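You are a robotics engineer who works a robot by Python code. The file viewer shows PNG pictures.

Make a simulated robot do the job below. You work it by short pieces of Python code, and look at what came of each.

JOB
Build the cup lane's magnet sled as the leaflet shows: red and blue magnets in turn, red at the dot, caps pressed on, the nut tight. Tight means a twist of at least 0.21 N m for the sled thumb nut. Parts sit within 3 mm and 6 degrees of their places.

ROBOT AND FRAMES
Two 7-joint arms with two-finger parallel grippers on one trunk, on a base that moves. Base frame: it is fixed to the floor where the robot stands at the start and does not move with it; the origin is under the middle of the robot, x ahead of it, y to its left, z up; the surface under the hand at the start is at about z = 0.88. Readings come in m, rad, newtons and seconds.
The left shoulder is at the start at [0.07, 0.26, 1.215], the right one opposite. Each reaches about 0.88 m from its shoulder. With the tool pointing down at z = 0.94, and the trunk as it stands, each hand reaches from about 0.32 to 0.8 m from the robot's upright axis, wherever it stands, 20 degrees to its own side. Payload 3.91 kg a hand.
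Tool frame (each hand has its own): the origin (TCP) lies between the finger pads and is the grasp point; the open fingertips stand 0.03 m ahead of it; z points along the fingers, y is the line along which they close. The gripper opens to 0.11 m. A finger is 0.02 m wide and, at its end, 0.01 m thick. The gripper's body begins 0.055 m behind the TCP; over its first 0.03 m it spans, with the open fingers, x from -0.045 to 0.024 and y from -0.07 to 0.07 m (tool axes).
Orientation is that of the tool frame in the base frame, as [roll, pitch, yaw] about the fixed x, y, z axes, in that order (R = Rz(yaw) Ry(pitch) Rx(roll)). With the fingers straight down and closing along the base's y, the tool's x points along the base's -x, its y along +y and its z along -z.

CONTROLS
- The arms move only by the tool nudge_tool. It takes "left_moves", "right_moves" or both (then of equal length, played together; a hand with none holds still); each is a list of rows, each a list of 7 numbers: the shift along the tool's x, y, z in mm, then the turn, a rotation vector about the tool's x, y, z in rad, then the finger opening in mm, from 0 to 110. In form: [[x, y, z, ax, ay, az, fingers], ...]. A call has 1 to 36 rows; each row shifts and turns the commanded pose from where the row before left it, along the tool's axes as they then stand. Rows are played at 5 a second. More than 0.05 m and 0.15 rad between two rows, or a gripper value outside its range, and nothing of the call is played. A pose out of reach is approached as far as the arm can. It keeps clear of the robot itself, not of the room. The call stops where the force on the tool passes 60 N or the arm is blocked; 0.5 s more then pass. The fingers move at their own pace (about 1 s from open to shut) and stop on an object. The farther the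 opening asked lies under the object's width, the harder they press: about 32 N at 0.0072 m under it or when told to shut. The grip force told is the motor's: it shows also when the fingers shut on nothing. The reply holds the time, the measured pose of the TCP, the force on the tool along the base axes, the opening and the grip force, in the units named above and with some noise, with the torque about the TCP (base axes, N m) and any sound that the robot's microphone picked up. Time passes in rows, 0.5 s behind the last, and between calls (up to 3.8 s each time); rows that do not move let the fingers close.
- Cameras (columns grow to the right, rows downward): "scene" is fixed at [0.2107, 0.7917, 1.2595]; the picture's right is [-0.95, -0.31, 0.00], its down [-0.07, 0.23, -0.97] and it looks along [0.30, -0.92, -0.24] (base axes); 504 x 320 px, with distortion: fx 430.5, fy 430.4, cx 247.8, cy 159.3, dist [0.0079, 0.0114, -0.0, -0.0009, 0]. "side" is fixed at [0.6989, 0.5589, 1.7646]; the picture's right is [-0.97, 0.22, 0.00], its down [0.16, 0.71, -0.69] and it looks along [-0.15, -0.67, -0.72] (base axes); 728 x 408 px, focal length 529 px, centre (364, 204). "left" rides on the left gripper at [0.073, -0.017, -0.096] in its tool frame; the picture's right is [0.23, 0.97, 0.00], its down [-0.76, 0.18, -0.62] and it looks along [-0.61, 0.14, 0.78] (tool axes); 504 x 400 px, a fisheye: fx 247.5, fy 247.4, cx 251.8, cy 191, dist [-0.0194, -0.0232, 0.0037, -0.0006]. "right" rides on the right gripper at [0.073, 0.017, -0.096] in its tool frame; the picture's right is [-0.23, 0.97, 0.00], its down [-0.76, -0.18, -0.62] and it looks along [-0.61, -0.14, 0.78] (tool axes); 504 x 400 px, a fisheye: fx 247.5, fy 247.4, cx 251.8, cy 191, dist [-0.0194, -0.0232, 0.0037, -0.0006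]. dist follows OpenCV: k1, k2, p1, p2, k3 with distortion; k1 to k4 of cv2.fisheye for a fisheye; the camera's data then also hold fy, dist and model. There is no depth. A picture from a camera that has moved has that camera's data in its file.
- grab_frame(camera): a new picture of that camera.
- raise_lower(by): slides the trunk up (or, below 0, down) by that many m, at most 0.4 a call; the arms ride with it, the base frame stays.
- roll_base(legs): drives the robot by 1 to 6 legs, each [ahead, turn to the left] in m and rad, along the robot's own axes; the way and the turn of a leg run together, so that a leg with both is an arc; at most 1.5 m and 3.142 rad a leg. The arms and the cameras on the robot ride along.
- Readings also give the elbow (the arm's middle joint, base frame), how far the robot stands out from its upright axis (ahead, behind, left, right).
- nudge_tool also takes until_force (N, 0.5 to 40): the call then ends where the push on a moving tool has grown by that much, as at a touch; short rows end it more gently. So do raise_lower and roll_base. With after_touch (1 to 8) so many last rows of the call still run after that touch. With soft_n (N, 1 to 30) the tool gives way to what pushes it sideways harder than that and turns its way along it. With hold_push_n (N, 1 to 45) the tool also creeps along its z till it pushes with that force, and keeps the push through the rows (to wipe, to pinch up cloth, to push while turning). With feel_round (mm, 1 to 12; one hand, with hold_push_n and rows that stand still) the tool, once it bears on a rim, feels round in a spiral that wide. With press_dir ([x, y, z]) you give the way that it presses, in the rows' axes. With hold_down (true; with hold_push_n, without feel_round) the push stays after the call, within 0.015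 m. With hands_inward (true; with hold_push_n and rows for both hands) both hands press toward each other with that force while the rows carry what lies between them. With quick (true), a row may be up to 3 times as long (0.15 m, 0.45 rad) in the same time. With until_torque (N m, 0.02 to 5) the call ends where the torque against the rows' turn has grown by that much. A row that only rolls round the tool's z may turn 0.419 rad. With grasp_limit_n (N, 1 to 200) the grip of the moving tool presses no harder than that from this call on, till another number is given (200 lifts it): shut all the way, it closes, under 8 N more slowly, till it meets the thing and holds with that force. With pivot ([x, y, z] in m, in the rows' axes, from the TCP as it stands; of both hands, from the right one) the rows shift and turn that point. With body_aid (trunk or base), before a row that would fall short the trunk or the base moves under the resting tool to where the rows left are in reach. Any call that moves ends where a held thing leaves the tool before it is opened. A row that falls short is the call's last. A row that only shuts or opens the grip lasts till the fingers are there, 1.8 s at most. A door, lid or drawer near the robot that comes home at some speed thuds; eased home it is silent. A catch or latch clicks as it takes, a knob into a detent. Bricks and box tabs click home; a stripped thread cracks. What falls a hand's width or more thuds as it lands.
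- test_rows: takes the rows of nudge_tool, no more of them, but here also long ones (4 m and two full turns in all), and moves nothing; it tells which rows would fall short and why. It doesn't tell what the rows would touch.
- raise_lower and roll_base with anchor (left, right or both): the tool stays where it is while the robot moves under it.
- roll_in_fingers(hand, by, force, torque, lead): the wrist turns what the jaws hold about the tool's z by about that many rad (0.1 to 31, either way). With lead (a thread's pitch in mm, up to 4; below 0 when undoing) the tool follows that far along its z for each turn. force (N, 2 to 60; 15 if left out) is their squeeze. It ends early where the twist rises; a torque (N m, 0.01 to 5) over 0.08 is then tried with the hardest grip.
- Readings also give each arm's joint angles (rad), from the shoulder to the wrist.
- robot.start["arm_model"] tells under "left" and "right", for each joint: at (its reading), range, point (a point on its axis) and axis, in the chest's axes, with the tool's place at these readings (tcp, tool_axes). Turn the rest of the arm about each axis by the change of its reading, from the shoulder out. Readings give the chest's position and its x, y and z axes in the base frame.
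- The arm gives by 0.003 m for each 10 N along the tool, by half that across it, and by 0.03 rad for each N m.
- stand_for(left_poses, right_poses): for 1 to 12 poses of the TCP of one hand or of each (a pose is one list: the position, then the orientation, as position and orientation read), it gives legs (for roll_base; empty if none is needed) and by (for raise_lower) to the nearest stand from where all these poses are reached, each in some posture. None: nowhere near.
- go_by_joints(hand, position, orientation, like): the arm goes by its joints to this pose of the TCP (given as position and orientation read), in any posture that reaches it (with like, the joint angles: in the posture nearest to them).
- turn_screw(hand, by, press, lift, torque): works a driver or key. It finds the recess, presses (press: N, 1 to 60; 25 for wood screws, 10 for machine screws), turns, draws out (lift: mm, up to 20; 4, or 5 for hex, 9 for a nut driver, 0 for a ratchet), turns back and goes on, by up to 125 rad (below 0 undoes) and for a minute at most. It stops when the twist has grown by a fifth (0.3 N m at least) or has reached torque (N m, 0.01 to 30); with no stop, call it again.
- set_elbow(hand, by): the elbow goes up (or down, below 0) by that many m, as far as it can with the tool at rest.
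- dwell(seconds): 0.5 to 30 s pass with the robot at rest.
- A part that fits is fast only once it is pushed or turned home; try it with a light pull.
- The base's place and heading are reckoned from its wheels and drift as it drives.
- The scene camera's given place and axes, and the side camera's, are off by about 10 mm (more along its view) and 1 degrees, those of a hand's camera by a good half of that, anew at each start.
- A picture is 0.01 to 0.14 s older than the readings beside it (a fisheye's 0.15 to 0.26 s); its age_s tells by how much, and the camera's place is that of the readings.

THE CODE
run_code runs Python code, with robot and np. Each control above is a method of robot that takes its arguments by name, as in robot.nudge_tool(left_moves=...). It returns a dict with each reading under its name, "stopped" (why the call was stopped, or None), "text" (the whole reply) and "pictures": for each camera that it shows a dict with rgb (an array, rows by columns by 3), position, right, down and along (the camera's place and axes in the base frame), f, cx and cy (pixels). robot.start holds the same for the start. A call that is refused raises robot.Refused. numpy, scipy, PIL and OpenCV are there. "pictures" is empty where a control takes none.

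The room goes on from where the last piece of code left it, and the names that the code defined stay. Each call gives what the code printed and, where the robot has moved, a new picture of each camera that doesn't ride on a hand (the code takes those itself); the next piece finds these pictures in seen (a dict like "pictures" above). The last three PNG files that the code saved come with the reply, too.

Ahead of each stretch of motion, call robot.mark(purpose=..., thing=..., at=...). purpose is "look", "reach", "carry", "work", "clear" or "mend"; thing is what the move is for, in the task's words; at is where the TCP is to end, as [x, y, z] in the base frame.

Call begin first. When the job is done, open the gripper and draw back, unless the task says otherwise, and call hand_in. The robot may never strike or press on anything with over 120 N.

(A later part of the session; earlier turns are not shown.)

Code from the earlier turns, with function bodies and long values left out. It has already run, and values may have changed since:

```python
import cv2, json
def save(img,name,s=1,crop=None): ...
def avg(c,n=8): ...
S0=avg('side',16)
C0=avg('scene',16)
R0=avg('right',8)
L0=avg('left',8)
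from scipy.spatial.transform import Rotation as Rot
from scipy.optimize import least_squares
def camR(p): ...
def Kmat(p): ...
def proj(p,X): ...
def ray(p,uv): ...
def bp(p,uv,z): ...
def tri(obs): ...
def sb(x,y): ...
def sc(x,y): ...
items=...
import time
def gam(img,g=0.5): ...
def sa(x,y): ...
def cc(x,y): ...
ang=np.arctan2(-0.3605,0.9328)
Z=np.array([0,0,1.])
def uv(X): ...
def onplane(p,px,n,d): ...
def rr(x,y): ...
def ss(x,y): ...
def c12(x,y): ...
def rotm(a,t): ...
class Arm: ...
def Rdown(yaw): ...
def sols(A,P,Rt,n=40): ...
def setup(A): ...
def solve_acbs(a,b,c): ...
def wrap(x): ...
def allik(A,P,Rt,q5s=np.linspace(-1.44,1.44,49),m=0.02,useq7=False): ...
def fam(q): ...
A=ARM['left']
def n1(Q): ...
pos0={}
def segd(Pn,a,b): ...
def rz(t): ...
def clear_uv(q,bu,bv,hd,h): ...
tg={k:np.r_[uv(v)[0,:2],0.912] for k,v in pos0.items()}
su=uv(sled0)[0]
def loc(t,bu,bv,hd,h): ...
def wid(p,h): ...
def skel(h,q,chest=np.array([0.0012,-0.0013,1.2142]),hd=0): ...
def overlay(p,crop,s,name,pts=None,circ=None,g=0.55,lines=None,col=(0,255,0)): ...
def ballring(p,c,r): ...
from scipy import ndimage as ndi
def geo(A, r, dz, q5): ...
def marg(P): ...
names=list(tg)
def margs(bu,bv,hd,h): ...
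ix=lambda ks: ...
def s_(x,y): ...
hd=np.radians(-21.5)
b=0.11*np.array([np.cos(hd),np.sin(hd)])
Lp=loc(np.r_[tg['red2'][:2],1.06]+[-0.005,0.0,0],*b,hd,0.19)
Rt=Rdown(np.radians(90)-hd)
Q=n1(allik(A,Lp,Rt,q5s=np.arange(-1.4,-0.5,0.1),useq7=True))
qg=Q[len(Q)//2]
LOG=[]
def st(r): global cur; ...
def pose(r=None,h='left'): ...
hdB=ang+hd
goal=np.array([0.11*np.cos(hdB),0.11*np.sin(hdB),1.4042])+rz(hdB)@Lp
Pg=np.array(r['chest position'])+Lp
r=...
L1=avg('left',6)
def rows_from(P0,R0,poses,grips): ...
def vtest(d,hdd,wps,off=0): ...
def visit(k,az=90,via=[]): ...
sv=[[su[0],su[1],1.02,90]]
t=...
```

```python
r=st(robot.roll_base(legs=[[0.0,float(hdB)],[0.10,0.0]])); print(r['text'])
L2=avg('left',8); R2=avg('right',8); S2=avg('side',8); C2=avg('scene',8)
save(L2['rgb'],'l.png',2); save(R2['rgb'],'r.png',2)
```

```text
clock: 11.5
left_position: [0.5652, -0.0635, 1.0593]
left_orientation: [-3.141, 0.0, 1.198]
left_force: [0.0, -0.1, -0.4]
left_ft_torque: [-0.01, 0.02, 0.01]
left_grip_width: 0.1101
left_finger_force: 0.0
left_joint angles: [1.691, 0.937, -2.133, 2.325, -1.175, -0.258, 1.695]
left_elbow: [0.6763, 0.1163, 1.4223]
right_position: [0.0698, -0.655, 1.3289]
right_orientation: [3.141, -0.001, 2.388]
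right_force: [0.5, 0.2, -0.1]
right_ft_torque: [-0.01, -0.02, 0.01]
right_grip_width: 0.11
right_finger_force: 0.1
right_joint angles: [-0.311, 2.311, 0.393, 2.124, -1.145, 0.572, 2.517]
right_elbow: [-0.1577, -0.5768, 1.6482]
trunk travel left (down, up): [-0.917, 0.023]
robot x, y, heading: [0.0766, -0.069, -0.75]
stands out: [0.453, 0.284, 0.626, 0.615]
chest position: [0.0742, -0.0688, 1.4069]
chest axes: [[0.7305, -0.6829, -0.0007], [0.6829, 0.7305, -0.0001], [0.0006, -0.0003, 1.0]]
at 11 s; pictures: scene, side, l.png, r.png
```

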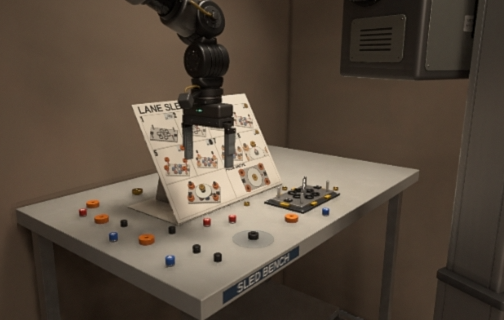

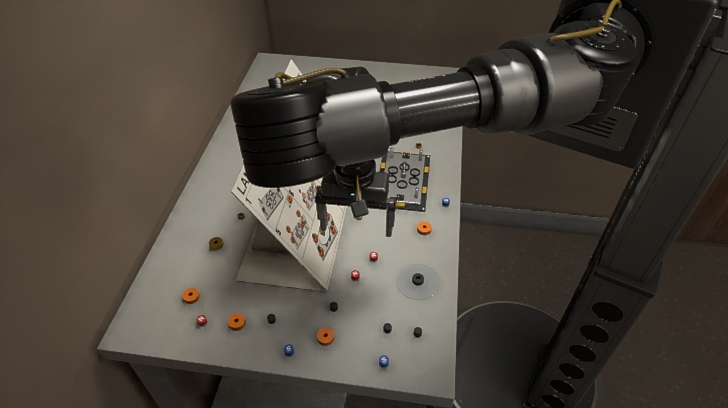

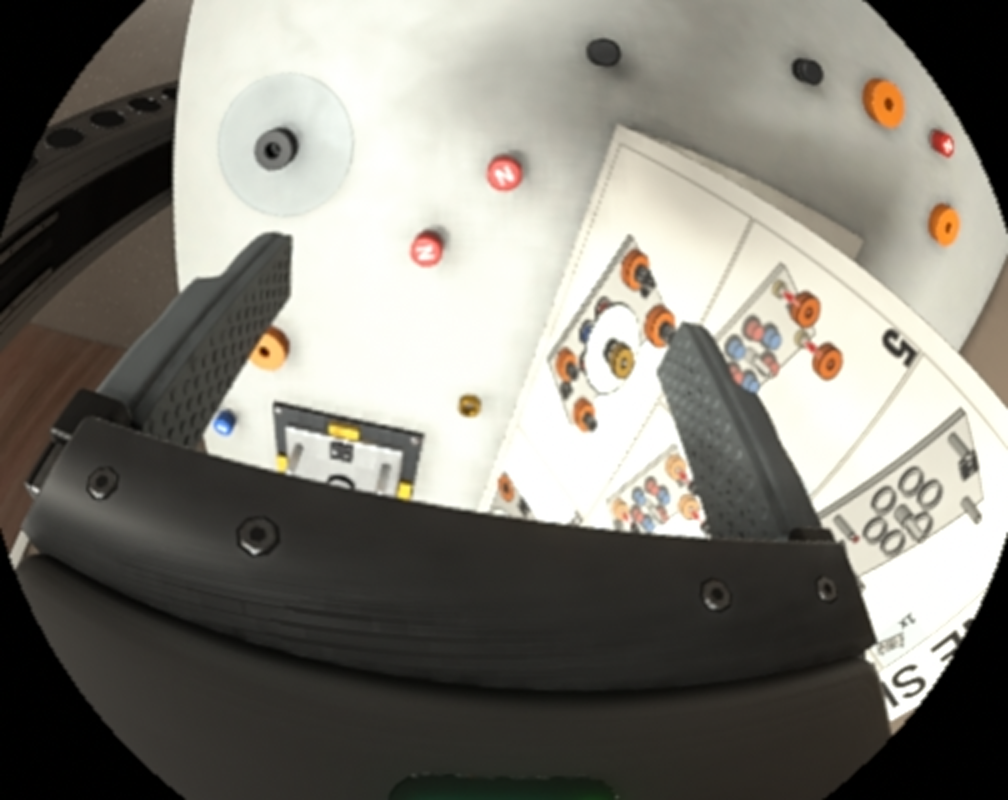

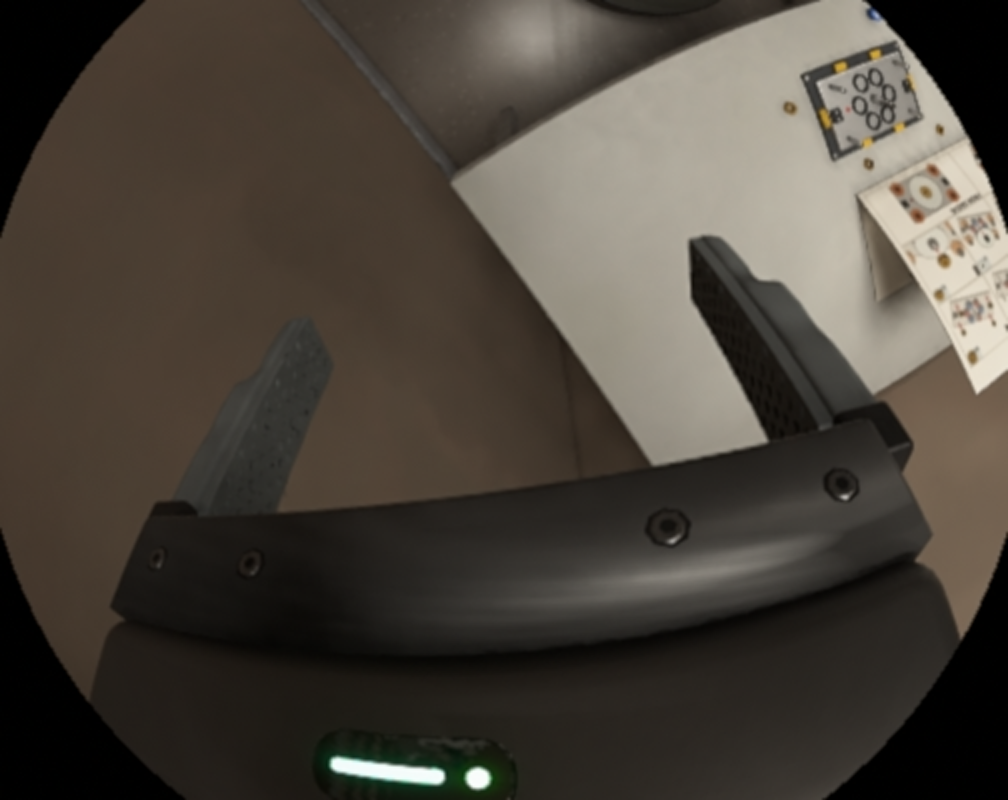

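```python
r=robot.grab_frame(camera='left'); print(r.keys())
for i in range(4):
    p=robot.grab_frame(camera='left')['pictures']['left']; print(p['position'],p['along'],p['age_s'])
for p,rd in [(L0,LOG and robot.start),(L1,LOG[1]),(L2,LOG[2])]:
    P_,R_=pose(rd); print(R_.T@(p['position']-P_),(R_.T@camR(p)).T.ravel())
P_,R_=pose()
def fing(w,zt=0.03):
    Ls=[]
    for s in (-1,1):
        y=s*w/2
        Ls.append(np.array([[0.01,y,-0.04],[0.01,y,zt],[-0.01,y,zt],[-0.01,y,-0.04]]))
        Ls.append(np.array([[0.01,y,zt],[0.01,y+s*0.01,zt],[0.01,y+s*0.01,0]]))
    return Ls
Ls=[P_+L@R_.T for L in fing(0.11)]
overlay(L2,(50,100,170,240),8,'a.png',lines=Ls,g=0.6)
overlay(L2,(310,145,430,285),8,'b.png',lines=Ls,g=0.6)
save(L2['rgb'],'c.png',5,(260,100,500,360))
```

```text
dict_keys(['stopped', 'text', 'taken', 'pictures'])
[0.5768 0.007  1.1555] [-0.088  -0.616  -0.7828] 0.194
[0.5768 0.007  1.1555] [-0.088  -0.616  -0.7828] 0.194
[0.5768 0.007  1.1555] [-0.088  -0.616  -0.7828] 0.194
[0.5768 0.007  1.1555] [-0.088  -0.616  -0.7828] 0.194
[ 0.0727 -0.0168 -0.0952] [ 0.227   0.9739  0.0007 -0.763   0.1783 -0.6214 -0.6053  0.1405  0.7835]
[ 0.0709 -0.018  -0.0965] [ 0.2284  0.9736 -0.0001 -0.7603  0.1783 -0.6246 -0.6081  0.1428  0.7809]
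[ 0.0699 -0.0149 -0.0962] [ 0.2285  0.9735 -0.0009 -0.7621  0.1783 -0.6224 -0.6058  0.1429  0.7827]
at 11 s; pictures: a.png, b.png, c.png
```

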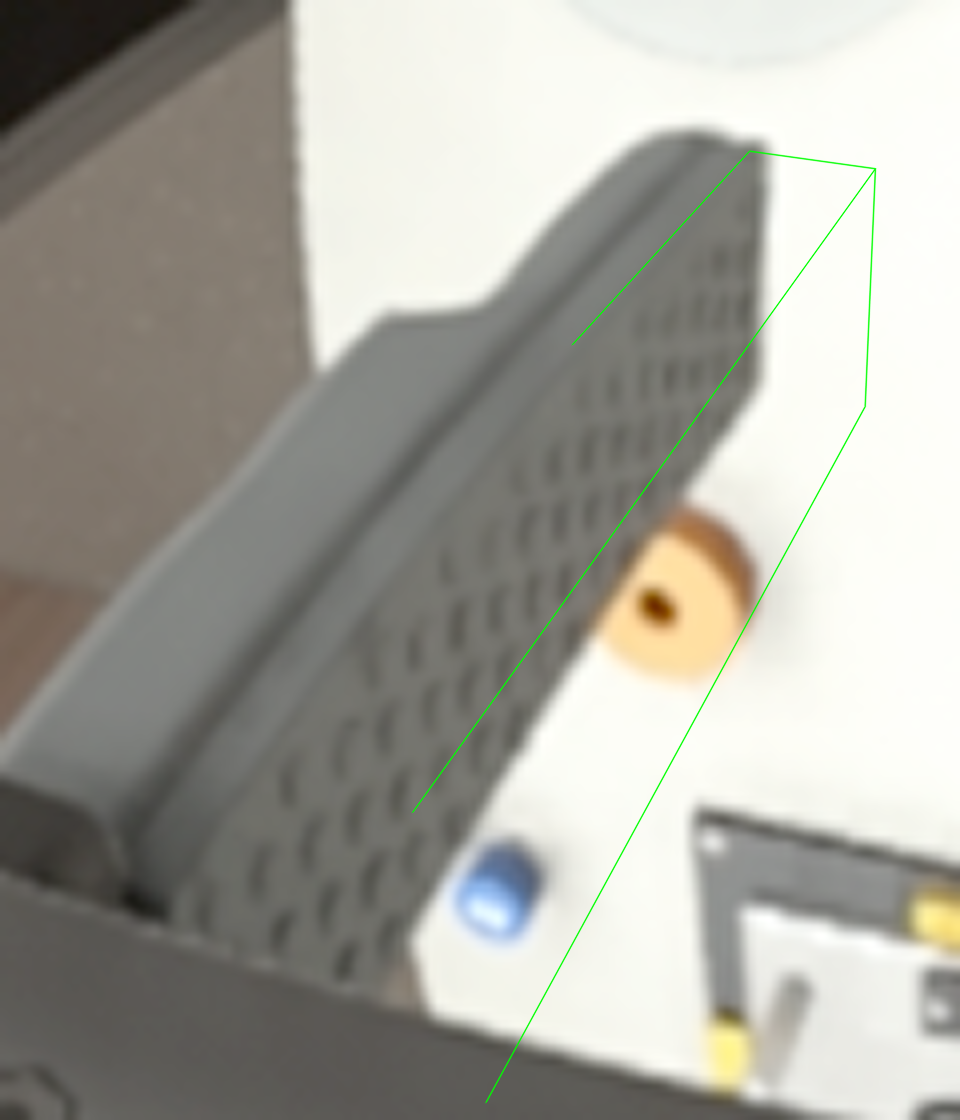

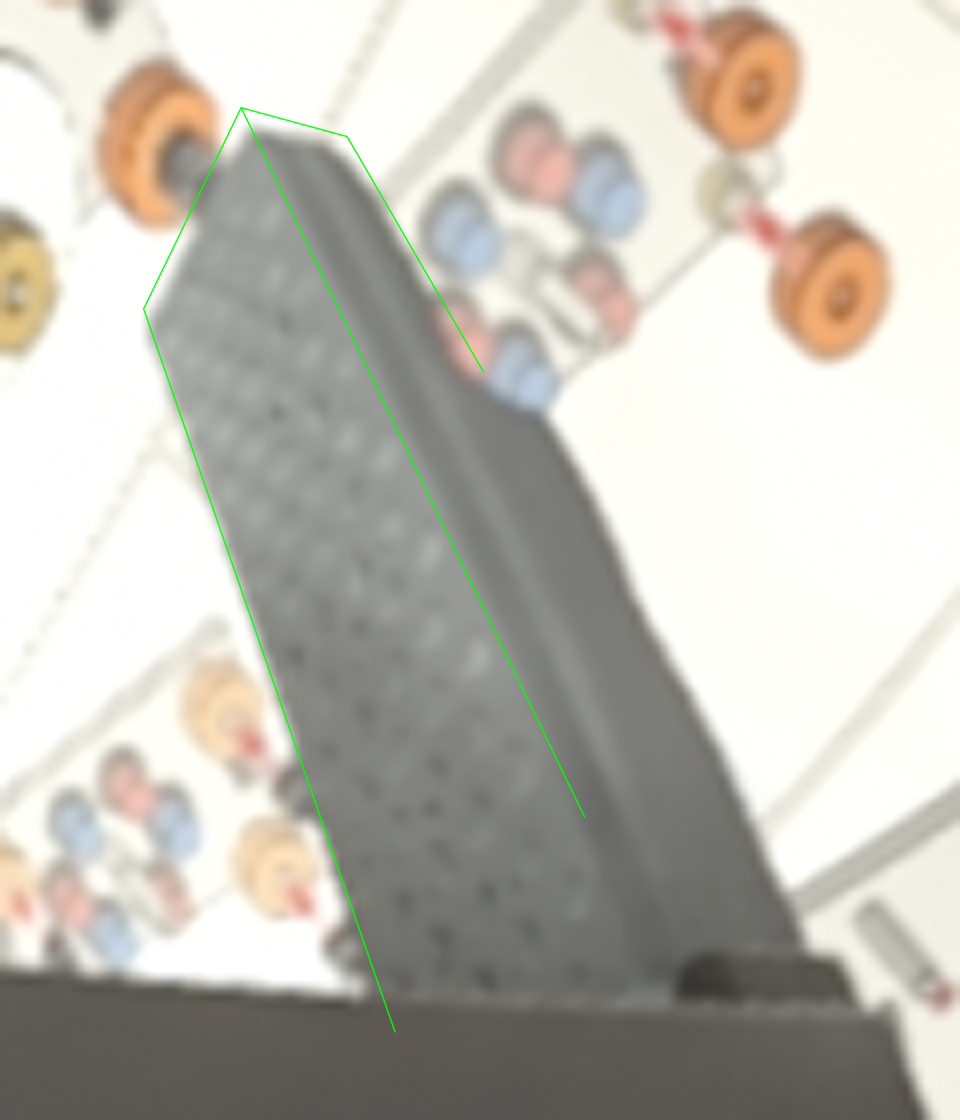

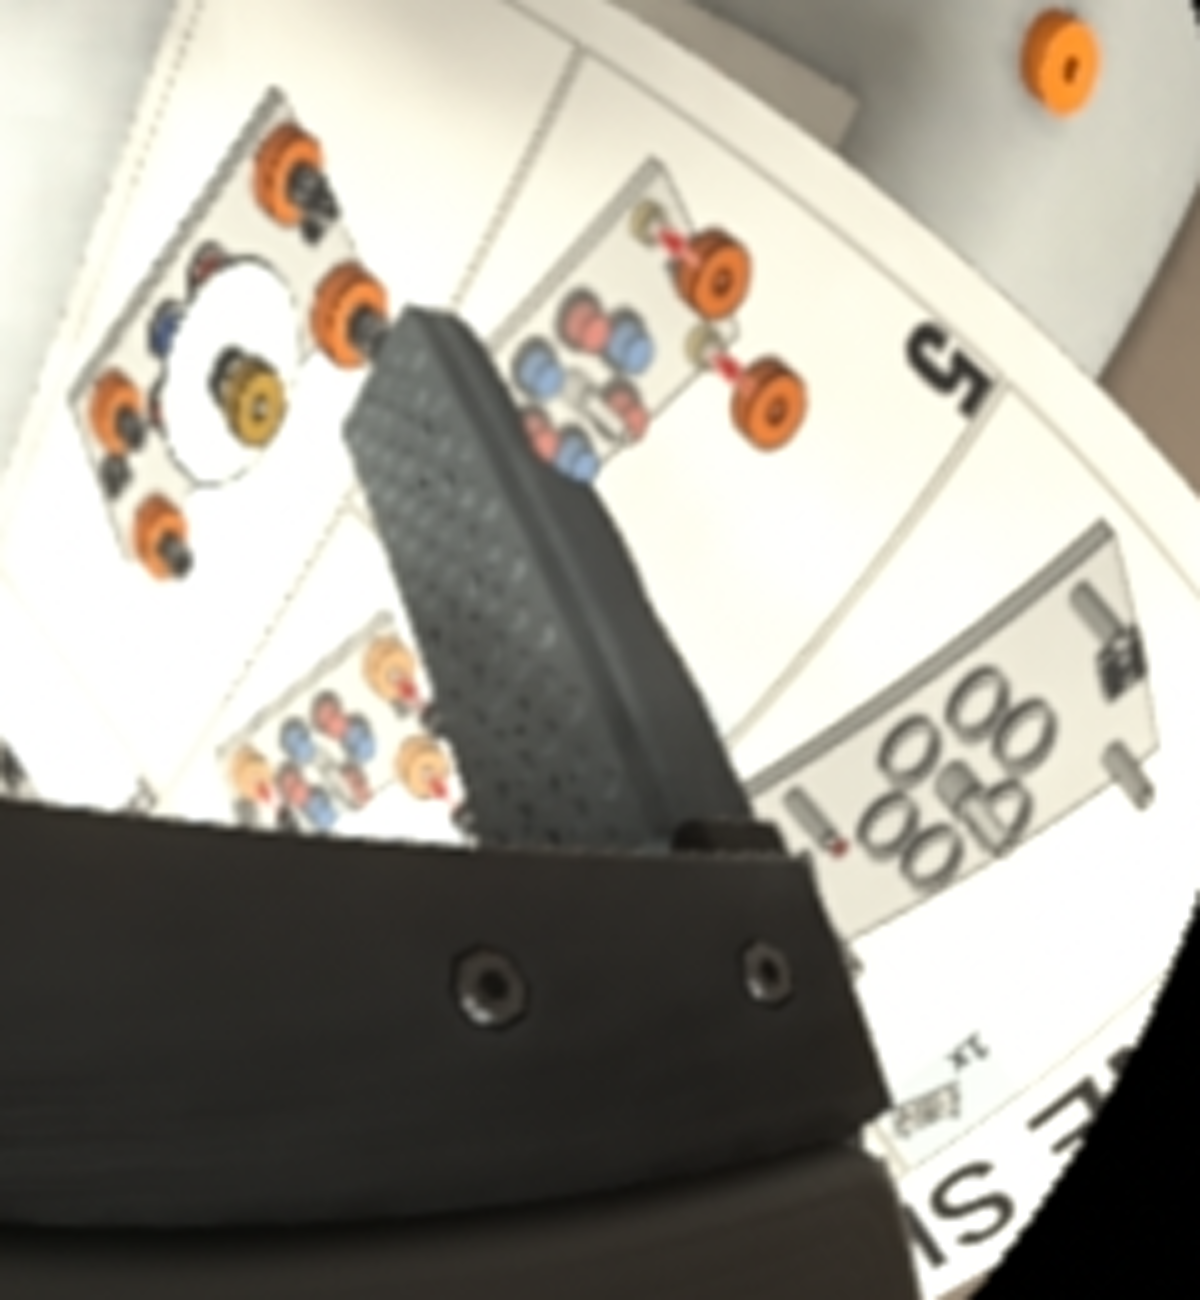

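```python
a=robot.grab_frame(camera='left')['pictures']['left']; b=robot.grab_frame(camera='left')['pictures']['left']
print(L2['position'],a['position'],np.abs(a['rgb'].astype(int)-b['rgb']).mean(),np.abs(a['rgb'].astype(int)-L2['rgb']).mean())
print(repr(cur['left_position']),repr(cur['left_orientation']),a['position'].tolist(),a['right'].tolist())
for i in range(3):
    r=st(robot.dwell(seconds=0.5)); p=robot.grab_frame(camera='left')['pictures']['left']; P_,R_=pose(r)
    q=np.array(r['left_joint angles']); Rc=np.array(r['chest axes']).T
    print(r['clock'],P_,r['left_orientation'],'cam',p['position'],R_.T@(p['position']-P_),'fk',np.array(r['chest position'])+Rc@A.fk(q)[0],r['robot x, y, heading'], np.abs(p['rgb'].astype(int)-a['rgb']).mean())
```

```text
[0.5768 0.007  1.1555] [0.5768 0.007  1.1555] 3.205286044973545 2.7500843253968252
[0.5652, -0.0635, 1.0593] [-3.141, 0.0, 1.198] [0.5768, 0.007, 1.1555] [0.9899, -0.1418, 0.0003]
12.0 [ 0.5669 -0.0646  1.0585] [-3.14, 0.0, 1.198] cam [0.5785 0.0084 1.1544] [ 0.0722 -0.0159 -0.0959] fk [ 0.5664 -0.066   1.0586] [0.0764, -0.0688, -0.75] 7.09287037037037
12.5 [ 0.5655 -0.0642  1.0599] [-3.141, 0.0, 1.198] cam [0.5776 0.0083 1.156 ] [ 0.0719 -0.0152 -0.0961] fk [ 0.5643 -0.0644  1.0599] [0.0763, -0.0687, -0.75] 8.055676256613756
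13.0 [ 0.565  -0.0637  1.0602] [3.14, 0.0, 1.198] cam [0.5765 0.0096 1.154 ] [ 0.0725 -0.0158 -0.0938] fk [ 0.5652 -0.0633  1.0591] [0.0763, -0.0687, -0.75] 5.68937996031746
at 13 s; pictures: scene, side
```

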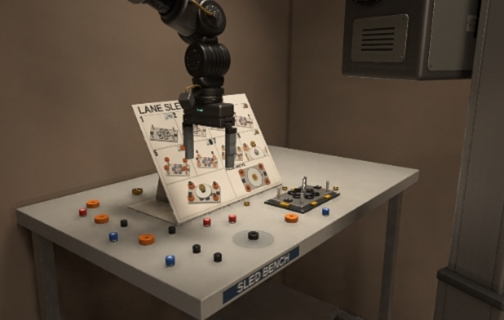

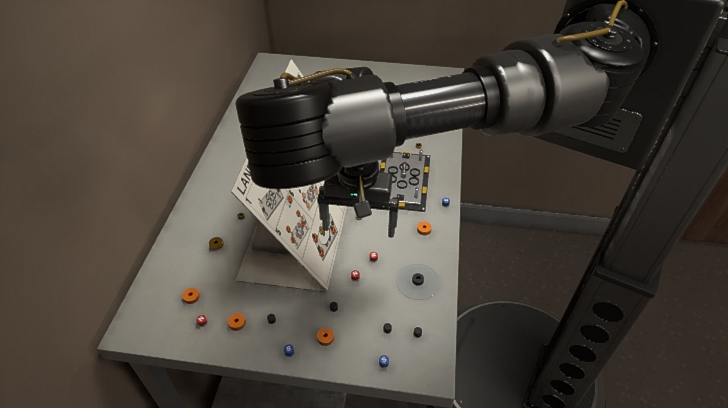

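```python
L3=avg('left',10); S3=avg('side',8); C3=avg('scene',8)
def blob(p,uv0,kind,rad=14):
    im=p['rgb'].astype(float); x0,y0=int(uv0[0])-rad,int(uv0[1])-rad
    w=im[max(y0,0):y0+2*rad+1,max(x0,0):x0+2*rad+1]; bg=np.median(np.r_[w[0],w[-1],w[:,0],w[:,-1]],0)
    d=np.linalg.norm(w-bg,axis=2); m=ndi.binary_fill_holes(d>0.45*d.max()); lab,n=ndi.label(m); k=np.argmax(np.bincount(lab.ravel())[1:])+1
    cy,cx=ndi.center_of_mass(lab==k); return np.array([cx+max(x0,0),cy+max(y0,0)])
for u_ in [(252,87),(213,124),(301,26),(138,74),(234,203),(442,52)]:
    print(blob(L2,u_,0,18),blob(L3,u_,0,18))
def shift(a,b,crop):
    x0,y0,x1,y1=crop; f=lambda p:np.float32(cv2.cvtColor(p['rgb'],cv2.COLOR_RGB2GRAY)[y0:y1,x0:x1]); return cv2.phaseCorrelate(f(a),f(b),cv2.createHanningWindow((x1-x0,y1-y0),cv2.CV_32F))
print('side elbow',shift(S2,S3,(220,70,420,190)),'side chest',shift(S2,S3,(560,0,728,170)),'table',shift(S2,S3,(160,270,460,380)),'base',shift(S2,S3,(460,290,640,408)))
print('scene hand',shift(C2,C3,(170,0,250,130)),'chest',shift(C2,C3,(330,0,480,90)))
save(L3['rgb'],'l.png',2)
```

```text
[253.7848  84.3333] [256.7363  86.6849]
[214.3612 122.5703] [218.0881 124.0575]
[303.0558  27.829 ] [306.5788  31.0616]
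[138.3  73.7] [142.003   75.2583]
[234.5106 202.3511] [237.2159 202.6591]
[440.6862  50.5426] [441.157   52.9725]
side elbow ((5.899995377676504, 0.9982225111876843), 0.7707313477993012) side chest ((5.8153268700557135, 1.273693254272473), 0.8560465139224206) table ((0.011382058389131089, 0.006394686228276214), 0.9963617572254605) base ((0.08739031890203819, 0.059219000561633095), 0.8703738809514929)
scene hand ((0.9000037903856892, 0.011606460126429852), 1.0036184169628002) chest ((2.1338988816959272, -0.24035999476908643), 0.8508661145810728)
at 13 s; pictures: l.png
```

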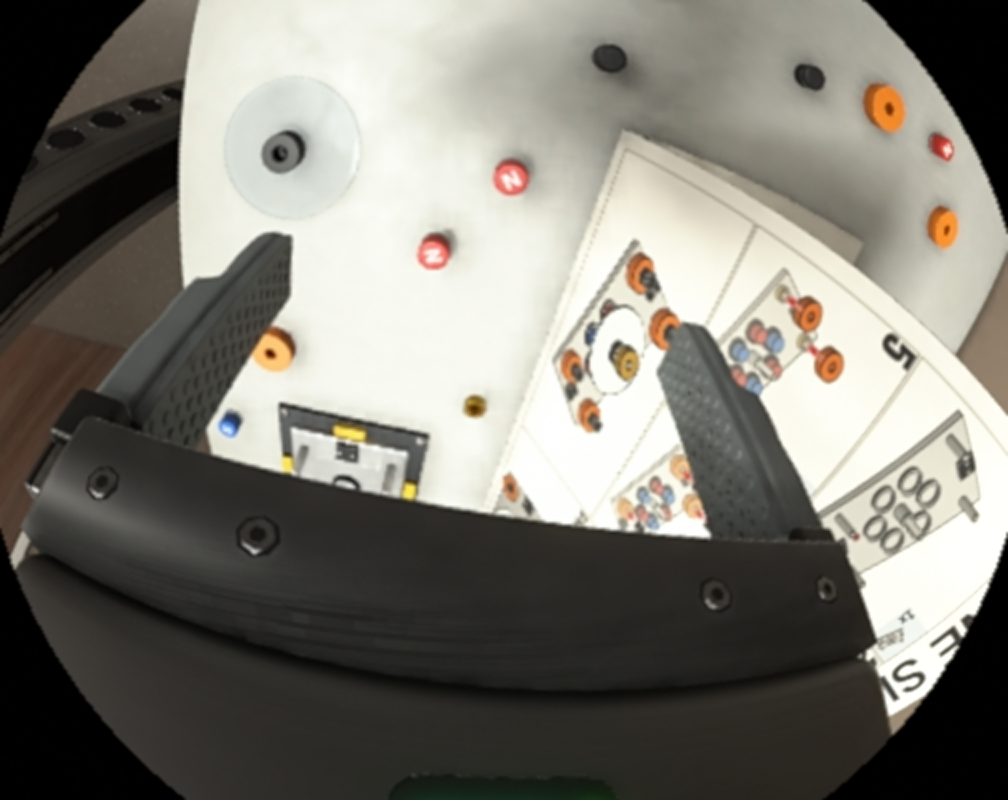

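```python
prev=L3
for i in range(2):
    r=st(robot.dwell(seconds=0.7)); p=avg('left',6)
    print(r['clock'],[ (blob(p,u_,0,18)-blob(L3,u_,0,18)).round(2) for u_ in [(256,87),(217,124),(141,75),(237,203)]],r['left_position'],r['chest axes'])
L3=avg('left',12); S3=avg('side',8); C3=avg('scene',8)
```

```text
13.7 [array([-0.11, -0.12]), array([-0.24,  0.  ]), array([-0.39,  0.51]), array([-0.1 , -0.04])] [0.5652, -0.0639, 1.0601] [[0.7304, -0.683, -0.0002], [0.683, 0.7304, 0.0], [0.0001, -0.0002, 1.0]]
14.4 [array([-0.26, -0.18]), array([-0.33, -0.08]), array([-0.21, -0.13]), array([-0.16, -0.04])] [0.5652, -0.0639, 1.0601] [[0.7304, -0.683, -0.0002], [0.683, 0.7304, 0.0], [0.0001, -0.0002, 1.0]]
at 14 s; pictures: scene, side
```

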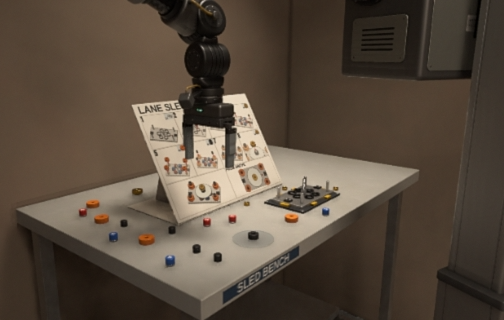

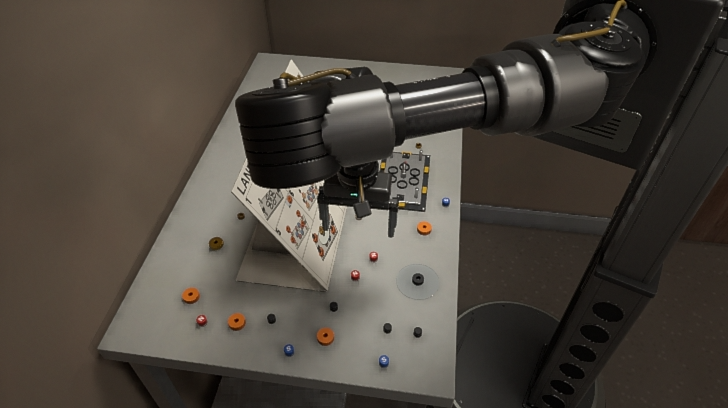

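```python
HE_t0=np.array([0.073,-0.017,-0.096])
_al=-HE_t0/np.linalg.norm(HE_t0); _ri=np.array([0.017,0.073,0])/np.hypot(0.017,0.073)
_al=np.array([-0.6058,0.1411,0.7830]); _al/=np.linalg.norm(_al)
HE_R0=np.c_[_ri,np.cross(_al,_ri),_al]; u_,_,vt_=np.linalg.svd(HE_R0); HE_R0=u_@vt_
def setcam(p,pos,R):
    q=dict(p); q['position']=np.array(pos); q['right'],q['down'],q['along']=R[:,0],R[:,1],R[:,2]; return q
def handcam(p,P,R,he):
    return setcam(p,P+R@(HE_t0+he[:3]),R@Rot.from_rotvec(he[3:6]).as_matrix()@HE_R0)
def perturb(p,x): return setcam(p,p['position']+x[:3],Rot.from_rotvec(x[3:6]).as_matrix()@camR(p))
def toolpose_from(p,rd):
    P1,R1=pose(rd); R2=camR(p)@HE_R0.T; P2=p['position']-R2@HE_t0
    return (P1+P2)/2, Rot.from_matrix([R1,R2]).mean().as_matrix()
TH=np.linspace(0,2*np.pi,96,endpoint=False); CIR=np.c_[np.cos(TH),np.sin(TH),0*TH]
def cyl(c,r,z0,z1):
    c=np.array([c[0],c[1],0.]); return np.r_[c+r*CIR+Z*z0,c+r*CIR+Z*z1]
def samp(p,xy):
    if 'f32' not in p: p['f32']=p['rgb'].astype(np.float32)
    sh=xy.shape[:-1]; xy=xy.reshape(-1,2)
    return np.stack([ndi.map_coordinates(p['f32'][...,k],[xy[:,1],xy[:,0]],order=1,mode='nearest') for k in range(3)],-1).reshape(*sh,3)
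def edges(p,x,n,rng_=3.0,sign=0,chroma=0.0):
    # strongest colour edge along the normals; sign +1: brighter outward, -1: darker outward
    t=np.arange(-rng_-1,rng_+1.01,0.1); tn=np.c_[-n[:,1],n[:,0]]
    prof=sum(samp(p,x[:,None]+t[None,:,None]*n[:,None]+o*tn[:,None]) for o in (-0.5,0,0.5))/3
    g=ndi.gaussian_filter1d(prof,5,axis=1,order=1)*10
    if chroma: g=g-chroma*g.mean(2,keepdims=True)
    m=np.linalg.norm(g,axis=2) if sign==0 else sign*g.sum(2)/np.sqrt(3)
    m=m[:,10:-10]; tt=t[10:-10]; k=m.argmax(1); mx=m.max(1)
    ok=(k>1)&(k<len(tt)-2)
    w=np.clip(m-0.6*mx[:,None],0,None)*(np.abs(tt[None]-tt[k][:,None])<1.0); d=(w*tt).sum(1)/np.maximum(w.sum(1),1e-9)
    return x+d[:,None]*n,np.where(ok,mx,0)
def hullsamp(px,N=40):
    h=cv2.convexHull(px.astype(np.float32),returnPoints=False)[:,0]; H=px[h]; H=np.r_[H,H[:1]]
    s=np.r_[0,np.cumsum(np.linalg.norm(np.diff(H,axis=0),axis=1))]; ss_=(np.arange(N)+0.5)/N*s[-1]
    x=np.c_[np.interp(ss_,s,H[:,0]),np.interp(ss_,s,H[:,1])]; k=np.clip(np.searchsorted(s,ss_)-1,0,len(H)-2); tg_=H[k+1]-H[k]
    n=np.c_[tg_[:,1],-tg_[:,0]]; n/=np.linalg.norm(n,axis=1)[:,None]; n*=np.sign(((x-px.mean(0))*n).sum(1))[:,None]
    return x,n
def supp(px,x,n): return (n@px.T).max(1)-(n*x).sum(1)
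def contour(p,M,uv0=None,N=36,chroma=0.0,it=(4,2.5,1.5),thr=8):
    px=proj(p,M); c=px.mean(0)
    if uv0 is not None: px=px-c+uv0; c=np.array(uv0,float)
    for rg in it:
        x,n=hullsamp(px,N); e,s=edges(p,x,n,rg,chroma=chroma); ok=s>thr
        if ok.sum()<8: return None
        f=lambda a:supp((px-c)*(1+a[2])+c+a[:2],e[ok],n[ok])
        a=least_squares(lambda a:np.r_[f(a),a[2]*5],np.zeros(3),loss='cauchy',f_scale=0.4).x; px=(px-c)*(1+a[2])+c+a[:2]; c=px.mean(0)
    return e[ok],n[ok]
DIM={'red':[0.008,0.016],'blue':[0.008,0.016],'sp':[0.007,0.006],'ro':[0.015,0.010],'cap':[0.007,0.014],'nut':[0.015,0.008]}
kind=lambda k:k.rstrip('0123456789')
ZT=0.88
def model(k,xy,zt=ZT,dim=DIM): r,h=dim[kind(k)]; return cyl(xy,r,zt,zt+h)
T3=toolpose_from(L3,cur); T0=toolpose_from(L0,robot.start); T1=toolpose_from(L1,LOG[1]); print(T3,T0)
guess={'S':{k:sb(*a) for k,(a,b) in items.items() if k!='disc'},'C':{k:sc(*b) for k,(a,b) in items.items() if b and k!='disc'},
 'L3':{'red2':(256,88),'red1':(217,125),'cap3':(304.5,29),'cap4':(404.5,38),'ro3':(442,53.5),'red3':(471,73),'ro4':(471.5,113.5),'sp3':(237,203),'blue1':(115,212)},
 'L0':{'red1':(22,95),'red2':(32.5,115),'cap1':(77.5,76),'cap2':(70.5,102),'blue2':(95.5,116.5),'cap3':(52.5,138.5),'ro2':(73,153)},
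 'L1':{'blue2':(279,254)},
 'R0':{'sp1':(239.3,24.6),'sp2':(292.5,110),'sp3':(388.6,132.5),'blue1':(387.8,13),'ro1':(423,58),'red1':(442.5,126),'red2':(451.5,146.5),'cap3':(463,164),'ro2':(475.5,170.5)}}
IM={'S':S0,'C':C0,'L3':L3,'L0':L0,'L1':L1,'R0':R0}
OB=[]
for im,g in guess.items():
    for k,u0 in g.items():
        c=contour(IM[im],model(k,pos0[k]),u0,N=24,chroma=0.7 if kind(k) in('red','blue','ro') else 0,it=(2.5,1.5,1.2),thr=4)
        if c: OB.append((im,k,*c))
        else: print('fail',im,k)
FC=np.array([[0.01,-1,0.03],[-0.01,-1,0.03],[0.01,1,0.03],[-0.01,1,0.03]])
fc110=np.array([[(766+.5)/8-.5+50,(142+.5)/8-.5+100],[(762+.5)/8-.5+50,(385+.5)/8-.5+100],[(252+.5)/8-.5+310,(128+.5)/8-.5+145],[(146+.5)/8-.5+310,(325+.5)/8-.5+145]])
pk=[k for k in pos0 if k!='disc']; kinds=['red','sp','ro','cap','nut']
def unpack(x):
    d={}; d['he']=x[:6]; d['S']=x[6:12]; d['C']=x[12:18]; d['R']=x[18:24]; d['b']=x[24:27]; d['zt']=ZT+x[27]; d['gap']=x[28]
    d['dim']={k:np.array(DIM[k])+x[29+2*i:31+2*i] for i,k in enumerate(kinds)}; d['dim']['blue']=d['dim']['red']
    d['xy']={k:pos0[k][:2]+x[39+2*i:41+2*i] for i,k in enumerate(pk)}; return d
def cams(d):
    Rb=rz(d['b'][2]); c0=np.array([0.076,-0.069,0]); P3=Rb@(T3[0]-c0)+c0+np.r_[d['b'][:2],0]
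    return {'S':perturb(S0,d['S']),'C':perturb(C0,d['C']),'R0':perturb(R0,d['R']),'L0':handcam(L0,*T0,d['he']),'L1':handcam(L1,*T1,d['he']),'L3':handcam(L3,P3,Rb@T3[1],d['he'])},P3,Rb@T3[1]
def resid(x):
    d=unpack(x); cm=cams(d)[0]; out=[]
    for im,k,e,n in OB: out.append(supp(proj(cm[im],model(k,d['xy'][k],d['zt'],d['dim'])[::2]),e,n)/0.8)
    F=FC*[1,0.055+d['gap'],1]; out.append((proj(handcam(L3,np.zeros(3),np.eye(3),d['he']),F)-fc110).ravel()/0.5)
    out+= [x[:3]/0.006,x[3:6]/0.008,x[6:9]/0.01,x[9:12]/0.015,x[12:15]/0.01,x[15:18]/0.015,x[18:21]/0.006,x[21:24]/0.008,x[24:27]/[0.004,0.004,0.01],[x[27]/0.01,x[28]/0.001]]
    return np.concatenate(out)
t0=time.time(); sol=least_squares(resid,np.zeros(39+2*len(pk)),loss='soft_l1',x_scale=0.003,max_nfev=60); D=unpack(sol.x)
print(time.time()-t0,np.sqrt(np.mean(sol.fun**2))); sd=np.sqrt(np.diag(np.linalg.inv(sol.jac.T@sol.jac)))
for k in ['he','S','C','R','b','zt','gap','dim']: print(k,D[k])
print('sd',sd[:6],sd[24:29])
cm,P3,R3=cams(D)
print(proj(handcam(L3,np.zeros(3),np.eye(3),D['he']),FC*[1,0.055+D['gap'],1])-fc110)
print('red2 in tool',R3.T@(np.r_[D['xy']['red2'],D['zt']]-P3))
overlay(cm['L3'],(100,10,340,230),5,'a.png',lines=[L for k in pk for L in np.split(model(k,D['xy'][k],D['zt'],D['dim']),2)],g=1)
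```

```text
(array([ 0.5655, -0.0644,  1.059 ]), array([[ 0.3649,  0.931 , -0.0004],
       [ 0.931 , -0.3649,  0.    ],
       [-0.0001, -0.0004, -1.    ]])) (array([0.4412, 0.3958, 1.1696]), array([[-1.    , -0.0007, -0.0003],
       [-0.0007,  1.    , -0.001 ],
       [ 0.0003, -0.001 , -1.    ]]))
34.49221658706665 0.5651560286668175
he [-0.0064  0.006   0.0088  0.0018 -0.0103 -0.0147]
S [-0.0007  0.0145 -0.0063 -0.0103  0.0001 -0.004 ]
C [ 0.0006 -0.0042 -0.0006 -0.0095  0.0048 -0.0073]
R [ 0.0027  0.0089 -0.0043 -0.0136 -0.0124  0.0015]
b [0.0009 0.0032 0.013 ]
zt 0.8832981959257123
gap 0.0009687521342033652
dim {'red': array([0.0082, 0.0148]), 'sp': array([0.0071, 0.0064]), 'ro': array([0.0147, 0.0109]), 'cap': array([0.0075, 0.0112]), 'nut': array([0.014 , 0.0115]), 'blue': array([0.0082, 0.0148])}
sd [0.001  0.0006 0.0012 0.0017 0.0025 0.0038] [0.0021 0.0031 0.0031 0.0027 0.0007]
[[ 0.2908 -0.4451]
 [-0.0153  0.6172]
 [ 0.2733 -1.3626]
 [-0.0067  0.4011]]
red2 in tool [0.0002 0.0075 0.1757]
at 14 s; pictures: a.png
```

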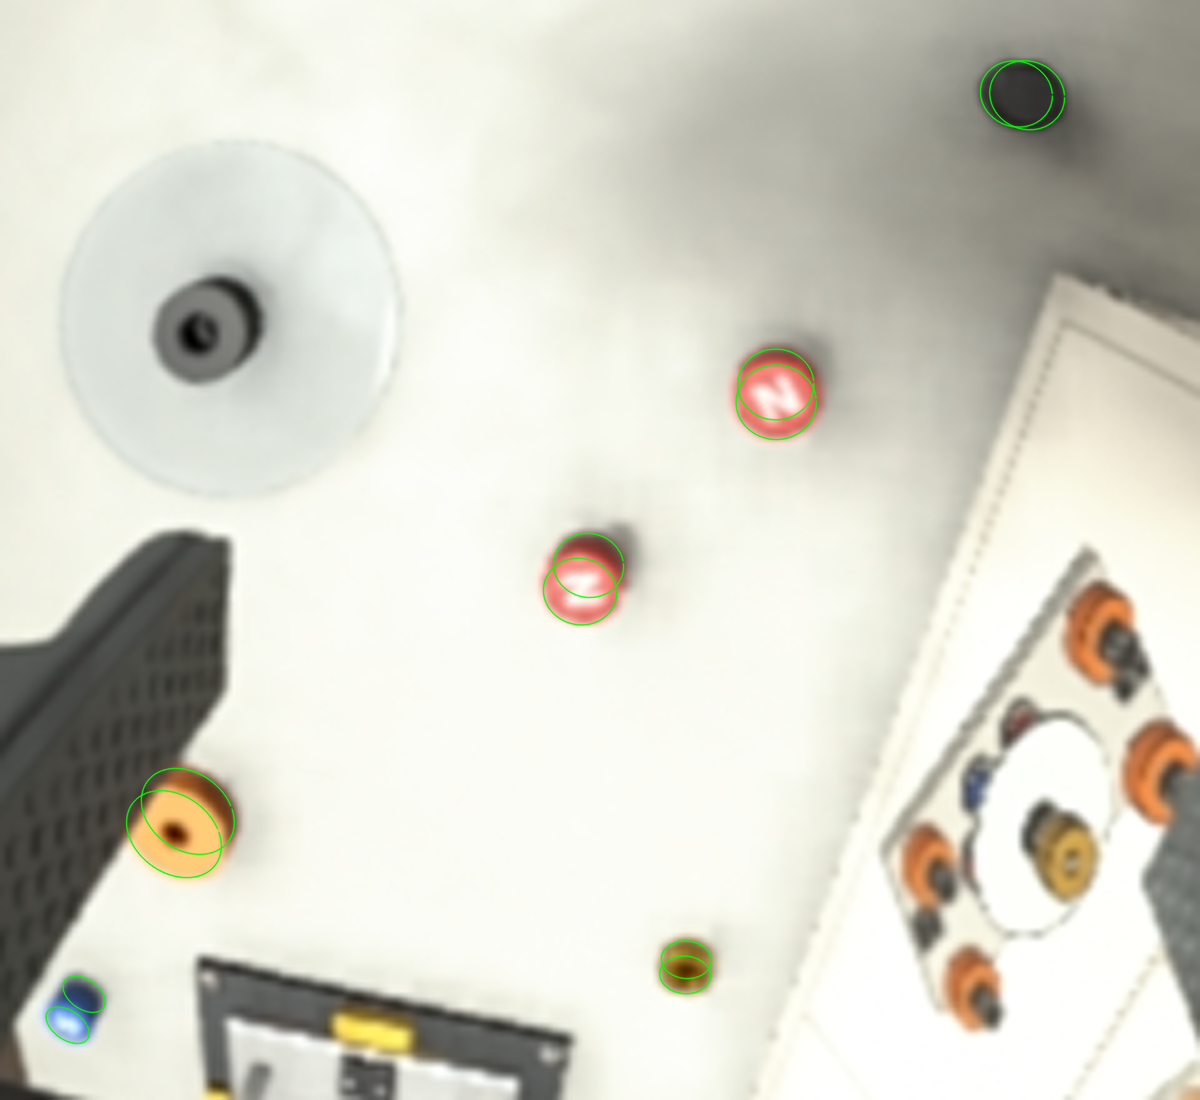

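```python
HE=D['he'].copy()
# parts in the present odometry frame
Rb=rz(D['b'][2]); c0=np.array([0.076,-0.069,0])
POS={k:(Rb.T@(np.r_[D['xy'][k],0]-c0-np.r_[D['b'][:2],0])+c0)[:2] for k in pk}
ANG=ang-D['b'][2]   # bench axis in the present frame
ZT=0.882
CMD=[np.array([0.5655,-0.0642,1.0597]),float(np.arctan2(T3[1][1,0],T3[1][0,0]))]; GRIP=110.
def rounded(W,rad):
    W=[np.array(w,float) for w in W]; out=[W[0]]
    for i in range(1,len(W)-1):
        a,b,c=W[i-1],W[i],W[i+1]; la=np.linalg.norm(b-a); lc=np.linalg.norm(c-b)
        ra=min(rad,la*(0.5 if i>1 else 0.8)); rc=min(rad,lc*(0.5 if i<len(W)-2 else 0.8))
        p0=b+(a-b)/la*ra; p2=b+(c-b)/lc*rc
        for t in np.linspace(0,1,12): out.append((1-t)**2*p0+2*t*(1-t)*b+t*t*p2)
    out.append(W[-1]); return np.array(out)
def plan(W,yaw=None,grip=None,v=0.2,rad=0.06,yspan=(0,1),gspan=(0,1),hold=0,nmin=2):
    Pth=rounded([CMD[0]]+list(W),rad); s=np.r_[0,np.cumsum(np.linalg.norm(np.diff(Pth,axis=0),axis=1))]
    yaw=CMD[1] if yaw is None else yaw; grip=GRIP if grip is None else grip
    n=max(nmin,int(np.ceil(s[-1]/v/0.2+min(3,np.sqrt(s[-1]/0.012)))))
    while True:
        k=np.arange(n)+0.5; ramp=min(3.0,n/2); w=np.minimum(1,np.minimum(k,n-k)/ramp); f=np.cumsum(w)/w.sum()
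        fy=np.clip((f-yspan[0])/(yspan[1]-yspan[0]),0,1); ys=CMD[1]+(yaw-CMD[1])*fy
        if np.abs(np.diff(np.r_[CMD[1],ys])).max()<0.145 and (w/w.sum()*s[-1]).max()<0.048: break
        n+=1
    Ps=np.stack([np.interp(f*s[-1],s,Pth[:,i]) for i in range(3)],1)
    gs=GRIP+(grip-GRIP)*np.clip((f-gspan[0])/(gspan[1]-gspan[0]),0,1)
    if abs(grip-GRIP)>0:   # avoid tiny steps of the opening
        last=GRIP
        for i in range(n):
            if abs(gs[i]-last)<4: gs[i]=last
            if abs(gs[i]-grip)<4: gs[i]=grip
            last=gs[i]
    poses=[(p,Rdown(y)) for p,y in zip(Ps,ys)]; poses+=[poses[-1]]*hold; gs=list(gs)+[grip]*hold
    return rows_from(CMD[0],Rdown(CMD[1]),poses,gs),(Ps[-1],yaw,grip),poses
def brief(r):
    P_,R_=pose(r); e=(P_-CMD[0])*1000; w=Rot.from_matrix(R_@Rdown(CMD[1]).T).as_rotvec()
    extra={k:v for k,v in r.items() if k not in robot.start and k not in('pictures',)}
    print('t',r['clock'],'P',P_,'err mm',e.round(1),'rot',w.round(4),'F',r['left_force'],'T',r['left_ft_torque'],'w',r['left_grip_width'],r['left_finger_force'],'q',np.round(r['left_joint angles'],2),'cz',r['chest position'][2],'stop',r['stopped'],extra or '')
def go(W,check=True,opts={},**kw):
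    global GRIP
    rows,end,poses=plan(W,**kw)
    if check:
        t=robot.test_rows(left_moves=rows)['text']
        if 'short' in t: raise RuntimeError(t)
    r=st(robot.nudge_tool(left_moves=rows,**opts))
    if r['stopped'] is None: CMD[0],CMD[1]=end[0].copy(),end[1]
    else: CMD[0]=pose(r)[0]; print('STOPPED',r['stopped'])
    GRIP=end[2]; brief(r); return r
PICS={}
def shot(name,n=8):
    p=avg('left',n); p['cmd']=(CMD[0].copy(),CMD[1]); p['rd']=toolpose_from(p,cur); p['w']=cur['left_grip_width']; PICS[name]=p; return p
L3['cmd']=(CMD[0].copy(),CMD[1]); L3['rd']=T3; L3['w']=0.11; PICS['L3']=L3
tgt=np.r_[POS['red2'],ZT+0.062]
robot.mark(purpose='reach',thing='red magnet',at=np.r_[POS['red2'],ZT+0.036].round(4).tolist())
go([tgt],grip=36,gspan=(0,0.8),hold=2)
p=shot('red2h'); save(p['rgb'],'l.png',2)
```

```text
t 16.1 P [ 0.574  -0.0652  0.9433] err mm [ 1.5  1.8 -0.7] rot [ 0.0024  0.0008 -0.0013] F [-0.3, 0.3, -0.1] T [0.01, 0.01, 0.02] w 0.0358 0.0 q [ 1.39  0.88 -2.17  2.04 -0.94 -0.42  1.44] cz 1.4081 stop None {'left_mean force': [-0.31, 0.09, -0.13], 'right_mean force': [0.36, 0.29, 0.35], "left joints allow a turn about the tool's z of": [4.363, -1.571]}
at 16 s; pictures: scene, side, l.png
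```

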